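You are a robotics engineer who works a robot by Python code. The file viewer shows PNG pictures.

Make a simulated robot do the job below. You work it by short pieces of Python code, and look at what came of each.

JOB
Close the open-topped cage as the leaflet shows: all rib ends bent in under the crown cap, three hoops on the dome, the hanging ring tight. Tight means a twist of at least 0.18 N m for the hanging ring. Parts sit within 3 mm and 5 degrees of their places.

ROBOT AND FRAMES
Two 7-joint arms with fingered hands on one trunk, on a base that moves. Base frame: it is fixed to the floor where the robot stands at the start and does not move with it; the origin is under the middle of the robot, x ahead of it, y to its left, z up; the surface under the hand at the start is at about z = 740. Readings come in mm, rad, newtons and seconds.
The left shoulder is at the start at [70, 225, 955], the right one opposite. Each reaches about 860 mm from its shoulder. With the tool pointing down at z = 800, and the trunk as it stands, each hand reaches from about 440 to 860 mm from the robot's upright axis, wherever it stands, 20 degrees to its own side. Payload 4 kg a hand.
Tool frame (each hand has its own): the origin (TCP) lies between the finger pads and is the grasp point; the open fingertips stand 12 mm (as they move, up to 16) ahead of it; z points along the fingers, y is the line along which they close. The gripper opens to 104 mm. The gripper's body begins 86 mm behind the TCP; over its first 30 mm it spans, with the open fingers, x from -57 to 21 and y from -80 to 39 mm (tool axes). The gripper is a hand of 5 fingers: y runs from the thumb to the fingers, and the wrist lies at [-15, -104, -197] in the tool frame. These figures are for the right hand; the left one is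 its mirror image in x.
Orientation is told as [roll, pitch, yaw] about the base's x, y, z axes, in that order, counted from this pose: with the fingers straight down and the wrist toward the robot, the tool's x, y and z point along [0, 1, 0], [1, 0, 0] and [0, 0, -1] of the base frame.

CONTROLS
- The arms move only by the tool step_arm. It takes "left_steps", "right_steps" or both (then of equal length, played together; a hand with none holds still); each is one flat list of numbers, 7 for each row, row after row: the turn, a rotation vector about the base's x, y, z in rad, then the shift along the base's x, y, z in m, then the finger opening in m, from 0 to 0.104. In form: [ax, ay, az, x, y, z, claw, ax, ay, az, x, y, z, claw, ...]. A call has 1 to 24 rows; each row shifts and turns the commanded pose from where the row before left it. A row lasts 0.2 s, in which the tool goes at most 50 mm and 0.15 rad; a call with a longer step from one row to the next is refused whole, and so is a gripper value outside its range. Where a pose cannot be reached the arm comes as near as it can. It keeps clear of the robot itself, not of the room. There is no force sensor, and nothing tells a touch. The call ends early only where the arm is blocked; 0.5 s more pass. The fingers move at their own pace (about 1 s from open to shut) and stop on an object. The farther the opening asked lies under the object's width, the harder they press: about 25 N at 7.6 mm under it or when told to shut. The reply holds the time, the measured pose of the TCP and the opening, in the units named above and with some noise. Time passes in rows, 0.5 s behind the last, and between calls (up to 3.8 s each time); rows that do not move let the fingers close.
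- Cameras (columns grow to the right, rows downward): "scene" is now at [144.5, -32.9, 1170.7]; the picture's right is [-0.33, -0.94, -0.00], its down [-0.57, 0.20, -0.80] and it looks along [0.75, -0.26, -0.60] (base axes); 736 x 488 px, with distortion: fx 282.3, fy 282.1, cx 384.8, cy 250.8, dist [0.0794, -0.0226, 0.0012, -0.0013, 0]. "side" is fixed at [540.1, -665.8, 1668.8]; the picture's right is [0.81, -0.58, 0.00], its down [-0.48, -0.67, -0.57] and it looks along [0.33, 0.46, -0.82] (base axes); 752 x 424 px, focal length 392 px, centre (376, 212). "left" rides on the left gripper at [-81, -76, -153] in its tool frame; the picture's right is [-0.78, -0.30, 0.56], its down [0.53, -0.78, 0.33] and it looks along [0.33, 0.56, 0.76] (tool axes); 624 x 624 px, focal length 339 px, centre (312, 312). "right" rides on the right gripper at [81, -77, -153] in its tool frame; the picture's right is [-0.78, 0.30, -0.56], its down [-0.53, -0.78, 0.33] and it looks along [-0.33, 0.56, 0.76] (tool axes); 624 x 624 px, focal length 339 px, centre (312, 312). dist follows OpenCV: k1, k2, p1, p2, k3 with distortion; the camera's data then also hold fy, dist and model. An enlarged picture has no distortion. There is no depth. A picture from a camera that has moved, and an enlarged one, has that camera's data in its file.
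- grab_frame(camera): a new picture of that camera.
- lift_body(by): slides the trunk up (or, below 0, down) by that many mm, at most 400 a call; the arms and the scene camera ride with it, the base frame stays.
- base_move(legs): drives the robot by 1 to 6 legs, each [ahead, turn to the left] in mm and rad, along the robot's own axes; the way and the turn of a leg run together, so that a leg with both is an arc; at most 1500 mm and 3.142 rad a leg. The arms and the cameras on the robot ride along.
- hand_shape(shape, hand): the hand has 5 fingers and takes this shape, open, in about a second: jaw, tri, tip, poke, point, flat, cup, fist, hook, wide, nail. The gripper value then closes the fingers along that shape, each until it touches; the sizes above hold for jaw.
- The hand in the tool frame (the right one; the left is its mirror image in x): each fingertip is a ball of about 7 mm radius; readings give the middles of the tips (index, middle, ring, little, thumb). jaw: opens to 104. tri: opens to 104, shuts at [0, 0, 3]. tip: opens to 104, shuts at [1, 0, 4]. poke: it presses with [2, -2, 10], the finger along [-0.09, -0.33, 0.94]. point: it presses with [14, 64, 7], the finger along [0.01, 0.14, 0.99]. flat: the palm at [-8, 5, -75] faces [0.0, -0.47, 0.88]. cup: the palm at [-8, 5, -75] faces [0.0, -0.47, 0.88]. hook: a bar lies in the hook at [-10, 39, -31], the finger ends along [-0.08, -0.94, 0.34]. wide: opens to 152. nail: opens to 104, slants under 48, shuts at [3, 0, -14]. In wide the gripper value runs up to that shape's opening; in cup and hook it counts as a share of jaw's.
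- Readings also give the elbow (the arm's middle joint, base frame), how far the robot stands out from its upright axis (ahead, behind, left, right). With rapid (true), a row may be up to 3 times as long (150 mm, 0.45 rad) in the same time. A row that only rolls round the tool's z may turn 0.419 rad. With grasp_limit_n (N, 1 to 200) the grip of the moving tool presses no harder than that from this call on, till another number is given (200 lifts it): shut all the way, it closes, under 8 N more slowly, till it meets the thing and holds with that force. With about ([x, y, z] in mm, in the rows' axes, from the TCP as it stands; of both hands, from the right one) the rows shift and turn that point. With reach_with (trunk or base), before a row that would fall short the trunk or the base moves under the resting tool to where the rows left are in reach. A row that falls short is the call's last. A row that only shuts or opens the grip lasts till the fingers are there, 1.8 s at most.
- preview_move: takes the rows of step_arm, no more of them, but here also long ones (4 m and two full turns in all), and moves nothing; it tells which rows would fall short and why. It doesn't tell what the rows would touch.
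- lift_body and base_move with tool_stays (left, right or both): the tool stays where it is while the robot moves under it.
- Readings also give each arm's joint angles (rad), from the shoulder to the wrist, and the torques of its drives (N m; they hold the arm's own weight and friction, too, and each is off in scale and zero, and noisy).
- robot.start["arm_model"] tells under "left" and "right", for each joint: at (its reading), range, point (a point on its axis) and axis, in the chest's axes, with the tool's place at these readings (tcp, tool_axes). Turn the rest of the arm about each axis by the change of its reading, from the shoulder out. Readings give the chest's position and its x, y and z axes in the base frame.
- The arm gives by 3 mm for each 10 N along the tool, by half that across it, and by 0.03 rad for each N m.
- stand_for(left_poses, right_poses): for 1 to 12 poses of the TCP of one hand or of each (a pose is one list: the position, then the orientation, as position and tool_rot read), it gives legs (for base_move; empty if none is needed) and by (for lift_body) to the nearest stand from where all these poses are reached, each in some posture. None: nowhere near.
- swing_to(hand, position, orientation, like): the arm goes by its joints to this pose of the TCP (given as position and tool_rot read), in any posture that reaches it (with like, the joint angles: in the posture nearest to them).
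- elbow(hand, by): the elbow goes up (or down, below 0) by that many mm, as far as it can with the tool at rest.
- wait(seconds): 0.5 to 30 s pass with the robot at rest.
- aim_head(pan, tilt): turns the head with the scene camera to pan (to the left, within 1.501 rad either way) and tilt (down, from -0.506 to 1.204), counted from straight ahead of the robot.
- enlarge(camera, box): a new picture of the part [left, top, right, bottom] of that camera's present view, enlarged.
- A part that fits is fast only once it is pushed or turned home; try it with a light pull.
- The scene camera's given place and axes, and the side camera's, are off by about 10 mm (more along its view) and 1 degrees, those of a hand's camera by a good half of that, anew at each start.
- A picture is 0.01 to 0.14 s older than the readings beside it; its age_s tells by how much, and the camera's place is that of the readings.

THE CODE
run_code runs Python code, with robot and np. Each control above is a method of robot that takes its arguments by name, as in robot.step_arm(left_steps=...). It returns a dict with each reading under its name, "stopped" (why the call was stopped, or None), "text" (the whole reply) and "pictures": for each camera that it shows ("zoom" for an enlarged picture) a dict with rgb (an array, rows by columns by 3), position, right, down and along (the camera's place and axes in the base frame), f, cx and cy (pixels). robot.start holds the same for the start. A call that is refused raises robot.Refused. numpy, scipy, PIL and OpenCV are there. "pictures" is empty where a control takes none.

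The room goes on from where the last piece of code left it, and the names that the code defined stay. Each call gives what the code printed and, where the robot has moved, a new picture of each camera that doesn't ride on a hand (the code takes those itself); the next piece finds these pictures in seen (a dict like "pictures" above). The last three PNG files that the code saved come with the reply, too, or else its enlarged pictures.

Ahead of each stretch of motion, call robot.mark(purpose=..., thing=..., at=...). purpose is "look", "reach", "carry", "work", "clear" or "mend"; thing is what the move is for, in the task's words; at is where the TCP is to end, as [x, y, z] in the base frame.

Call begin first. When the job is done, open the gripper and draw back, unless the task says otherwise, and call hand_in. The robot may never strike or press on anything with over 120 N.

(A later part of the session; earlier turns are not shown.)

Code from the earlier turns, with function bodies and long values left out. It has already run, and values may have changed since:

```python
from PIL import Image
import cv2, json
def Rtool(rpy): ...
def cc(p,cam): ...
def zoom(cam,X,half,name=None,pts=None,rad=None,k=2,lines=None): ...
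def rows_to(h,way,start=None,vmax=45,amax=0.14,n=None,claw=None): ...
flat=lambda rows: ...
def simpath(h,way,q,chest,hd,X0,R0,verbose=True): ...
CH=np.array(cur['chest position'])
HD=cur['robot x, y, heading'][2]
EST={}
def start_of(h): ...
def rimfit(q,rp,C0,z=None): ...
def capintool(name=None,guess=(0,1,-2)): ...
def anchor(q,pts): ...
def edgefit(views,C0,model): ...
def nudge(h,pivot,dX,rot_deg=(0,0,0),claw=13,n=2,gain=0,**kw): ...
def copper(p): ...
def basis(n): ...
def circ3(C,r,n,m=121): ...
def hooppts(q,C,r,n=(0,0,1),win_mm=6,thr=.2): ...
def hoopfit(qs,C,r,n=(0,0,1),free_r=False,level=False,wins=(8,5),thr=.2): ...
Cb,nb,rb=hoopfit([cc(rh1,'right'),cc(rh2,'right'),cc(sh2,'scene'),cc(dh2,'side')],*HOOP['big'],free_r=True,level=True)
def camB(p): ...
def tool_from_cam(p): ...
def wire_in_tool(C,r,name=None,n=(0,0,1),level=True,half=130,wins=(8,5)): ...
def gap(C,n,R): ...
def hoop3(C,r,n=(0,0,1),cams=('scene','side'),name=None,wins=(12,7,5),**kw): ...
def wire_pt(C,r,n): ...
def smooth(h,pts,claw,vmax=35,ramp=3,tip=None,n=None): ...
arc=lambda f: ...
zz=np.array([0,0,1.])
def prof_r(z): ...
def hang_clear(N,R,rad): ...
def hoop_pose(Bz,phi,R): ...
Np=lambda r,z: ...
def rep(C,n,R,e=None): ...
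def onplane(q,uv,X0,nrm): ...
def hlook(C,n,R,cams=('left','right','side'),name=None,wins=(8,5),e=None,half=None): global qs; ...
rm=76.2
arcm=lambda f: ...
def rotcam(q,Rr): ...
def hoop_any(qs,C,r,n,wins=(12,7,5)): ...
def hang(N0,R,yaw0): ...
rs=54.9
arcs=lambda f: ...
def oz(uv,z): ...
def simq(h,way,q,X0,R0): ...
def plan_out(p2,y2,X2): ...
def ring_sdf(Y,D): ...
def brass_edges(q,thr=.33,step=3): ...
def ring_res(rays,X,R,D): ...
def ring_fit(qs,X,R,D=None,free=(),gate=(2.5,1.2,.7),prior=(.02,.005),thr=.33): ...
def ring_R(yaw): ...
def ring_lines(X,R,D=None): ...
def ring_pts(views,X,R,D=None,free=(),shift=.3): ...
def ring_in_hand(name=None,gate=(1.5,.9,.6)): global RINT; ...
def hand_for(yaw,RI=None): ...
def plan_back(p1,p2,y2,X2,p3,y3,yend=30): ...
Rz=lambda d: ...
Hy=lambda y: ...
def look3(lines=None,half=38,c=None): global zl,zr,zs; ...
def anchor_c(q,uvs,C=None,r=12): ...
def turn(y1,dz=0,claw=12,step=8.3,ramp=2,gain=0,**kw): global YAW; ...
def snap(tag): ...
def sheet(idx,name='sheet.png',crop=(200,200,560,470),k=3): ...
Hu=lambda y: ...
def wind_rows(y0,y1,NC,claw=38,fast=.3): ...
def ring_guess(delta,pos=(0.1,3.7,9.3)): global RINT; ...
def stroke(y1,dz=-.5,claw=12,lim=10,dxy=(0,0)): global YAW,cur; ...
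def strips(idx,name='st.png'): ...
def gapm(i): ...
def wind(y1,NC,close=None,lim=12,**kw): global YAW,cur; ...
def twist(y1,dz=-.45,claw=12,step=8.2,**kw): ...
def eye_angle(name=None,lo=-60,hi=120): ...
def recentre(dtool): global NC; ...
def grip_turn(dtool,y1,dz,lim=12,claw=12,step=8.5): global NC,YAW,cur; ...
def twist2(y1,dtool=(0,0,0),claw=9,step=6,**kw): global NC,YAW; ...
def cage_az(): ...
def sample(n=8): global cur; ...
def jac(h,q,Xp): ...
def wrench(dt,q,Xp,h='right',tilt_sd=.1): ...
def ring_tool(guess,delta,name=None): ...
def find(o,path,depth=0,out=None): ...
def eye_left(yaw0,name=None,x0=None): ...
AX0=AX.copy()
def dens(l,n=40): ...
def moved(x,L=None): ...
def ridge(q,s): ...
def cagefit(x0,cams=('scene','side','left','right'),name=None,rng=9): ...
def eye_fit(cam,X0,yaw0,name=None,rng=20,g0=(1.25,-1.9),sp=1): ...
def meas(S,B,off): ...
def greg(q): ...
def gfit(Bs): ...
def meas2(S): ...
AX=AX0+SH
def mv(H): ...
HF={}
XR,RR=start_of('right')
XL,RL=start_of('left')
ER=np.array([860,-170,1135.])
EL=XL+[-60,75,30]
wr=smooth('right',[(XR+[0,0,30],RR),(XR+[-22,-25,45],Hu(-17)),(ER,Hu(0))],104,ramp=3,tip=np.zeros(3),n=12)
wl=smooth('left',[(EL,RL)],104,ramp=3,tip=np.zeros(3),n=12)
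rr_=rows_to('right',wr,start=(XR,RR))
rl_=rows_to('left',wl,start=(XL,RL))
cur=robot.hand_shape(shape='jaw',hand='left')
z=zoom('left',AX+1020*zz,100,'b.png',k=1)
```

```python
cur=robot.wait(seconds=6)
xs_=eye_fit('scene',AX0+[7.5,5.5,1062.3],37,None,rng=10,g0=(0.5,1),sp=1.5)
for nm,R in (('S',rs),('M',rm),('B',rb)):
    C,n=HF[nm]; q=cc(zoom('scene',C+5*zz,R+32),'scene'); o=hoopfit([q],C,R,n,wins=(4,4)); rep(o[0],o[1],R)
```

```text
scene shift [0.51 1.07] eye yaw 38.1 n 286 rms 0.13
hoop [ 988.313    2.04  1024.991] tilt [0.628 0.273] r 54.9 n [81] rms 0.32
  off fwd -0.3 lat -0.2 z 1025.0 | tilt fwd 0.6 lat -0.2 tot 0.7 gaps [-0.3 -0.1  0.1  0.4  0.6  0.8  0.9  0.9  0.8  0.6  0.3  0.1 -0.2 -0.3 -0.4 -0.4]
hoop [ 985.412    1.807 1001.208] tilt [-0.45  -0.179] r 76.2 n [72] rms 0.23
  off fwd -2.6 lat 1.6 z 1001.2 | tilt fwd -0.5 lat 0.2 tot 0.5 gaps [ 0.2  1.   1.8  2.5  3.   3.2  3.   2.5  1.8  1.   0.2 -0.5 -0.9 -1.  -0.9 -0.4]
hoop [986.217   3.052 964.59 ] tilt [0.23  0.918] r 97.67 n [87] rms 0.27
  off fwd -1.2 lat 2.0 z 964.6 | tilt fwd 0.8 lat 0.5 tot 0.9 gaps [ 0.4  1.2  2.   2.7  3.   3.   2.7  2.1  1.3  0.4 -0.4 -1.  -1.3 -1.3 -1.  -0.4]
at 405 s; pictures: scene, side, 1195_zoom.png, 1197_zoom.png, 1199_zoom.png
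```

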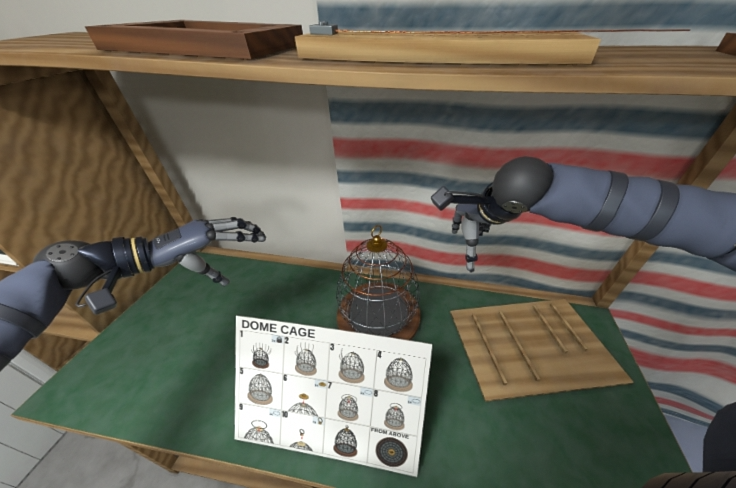

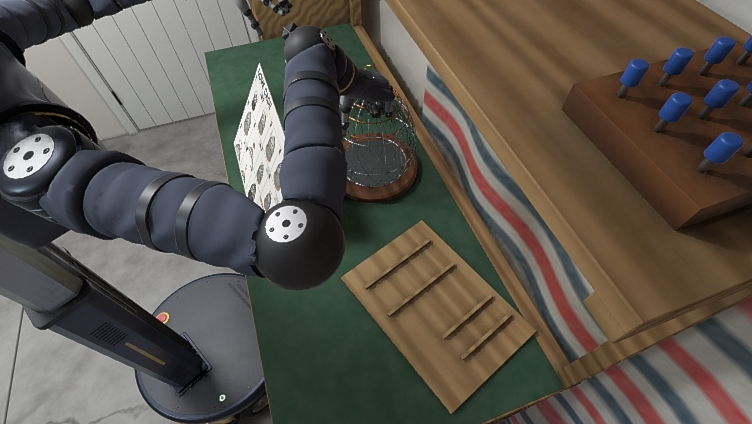

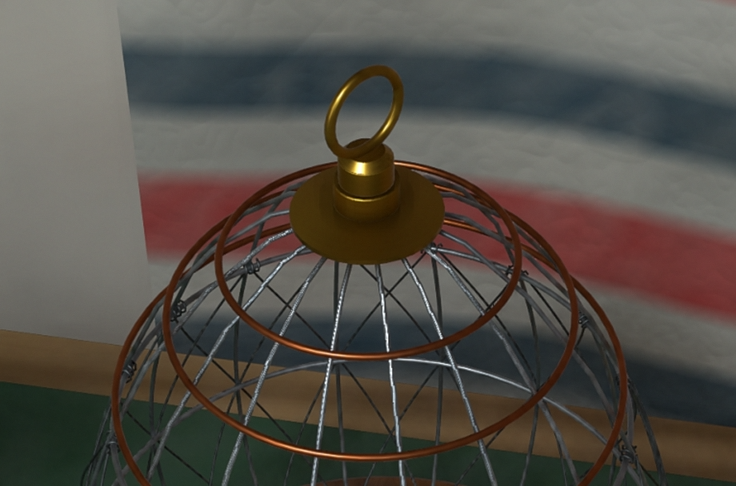

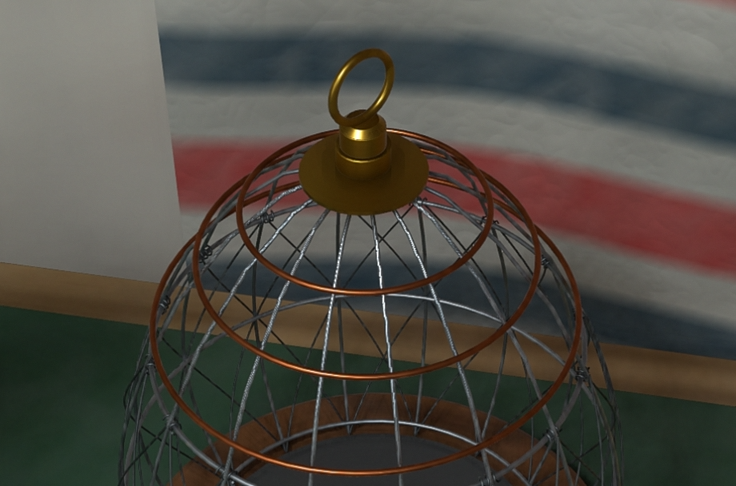

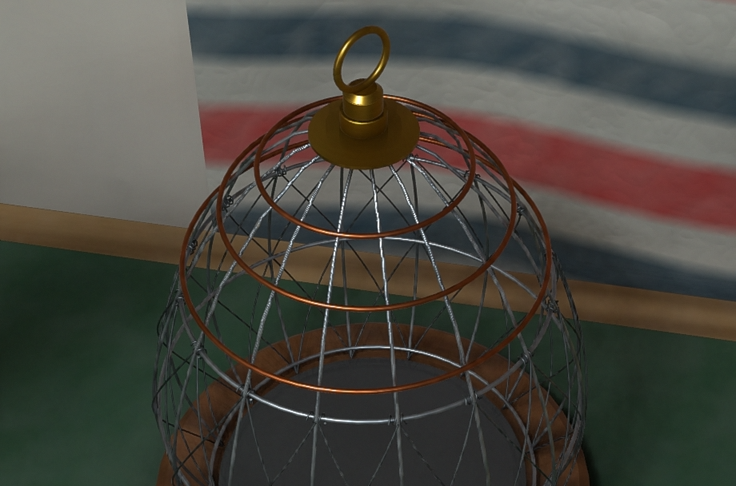

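Request:
hand_in()

```text
Handed in.
```

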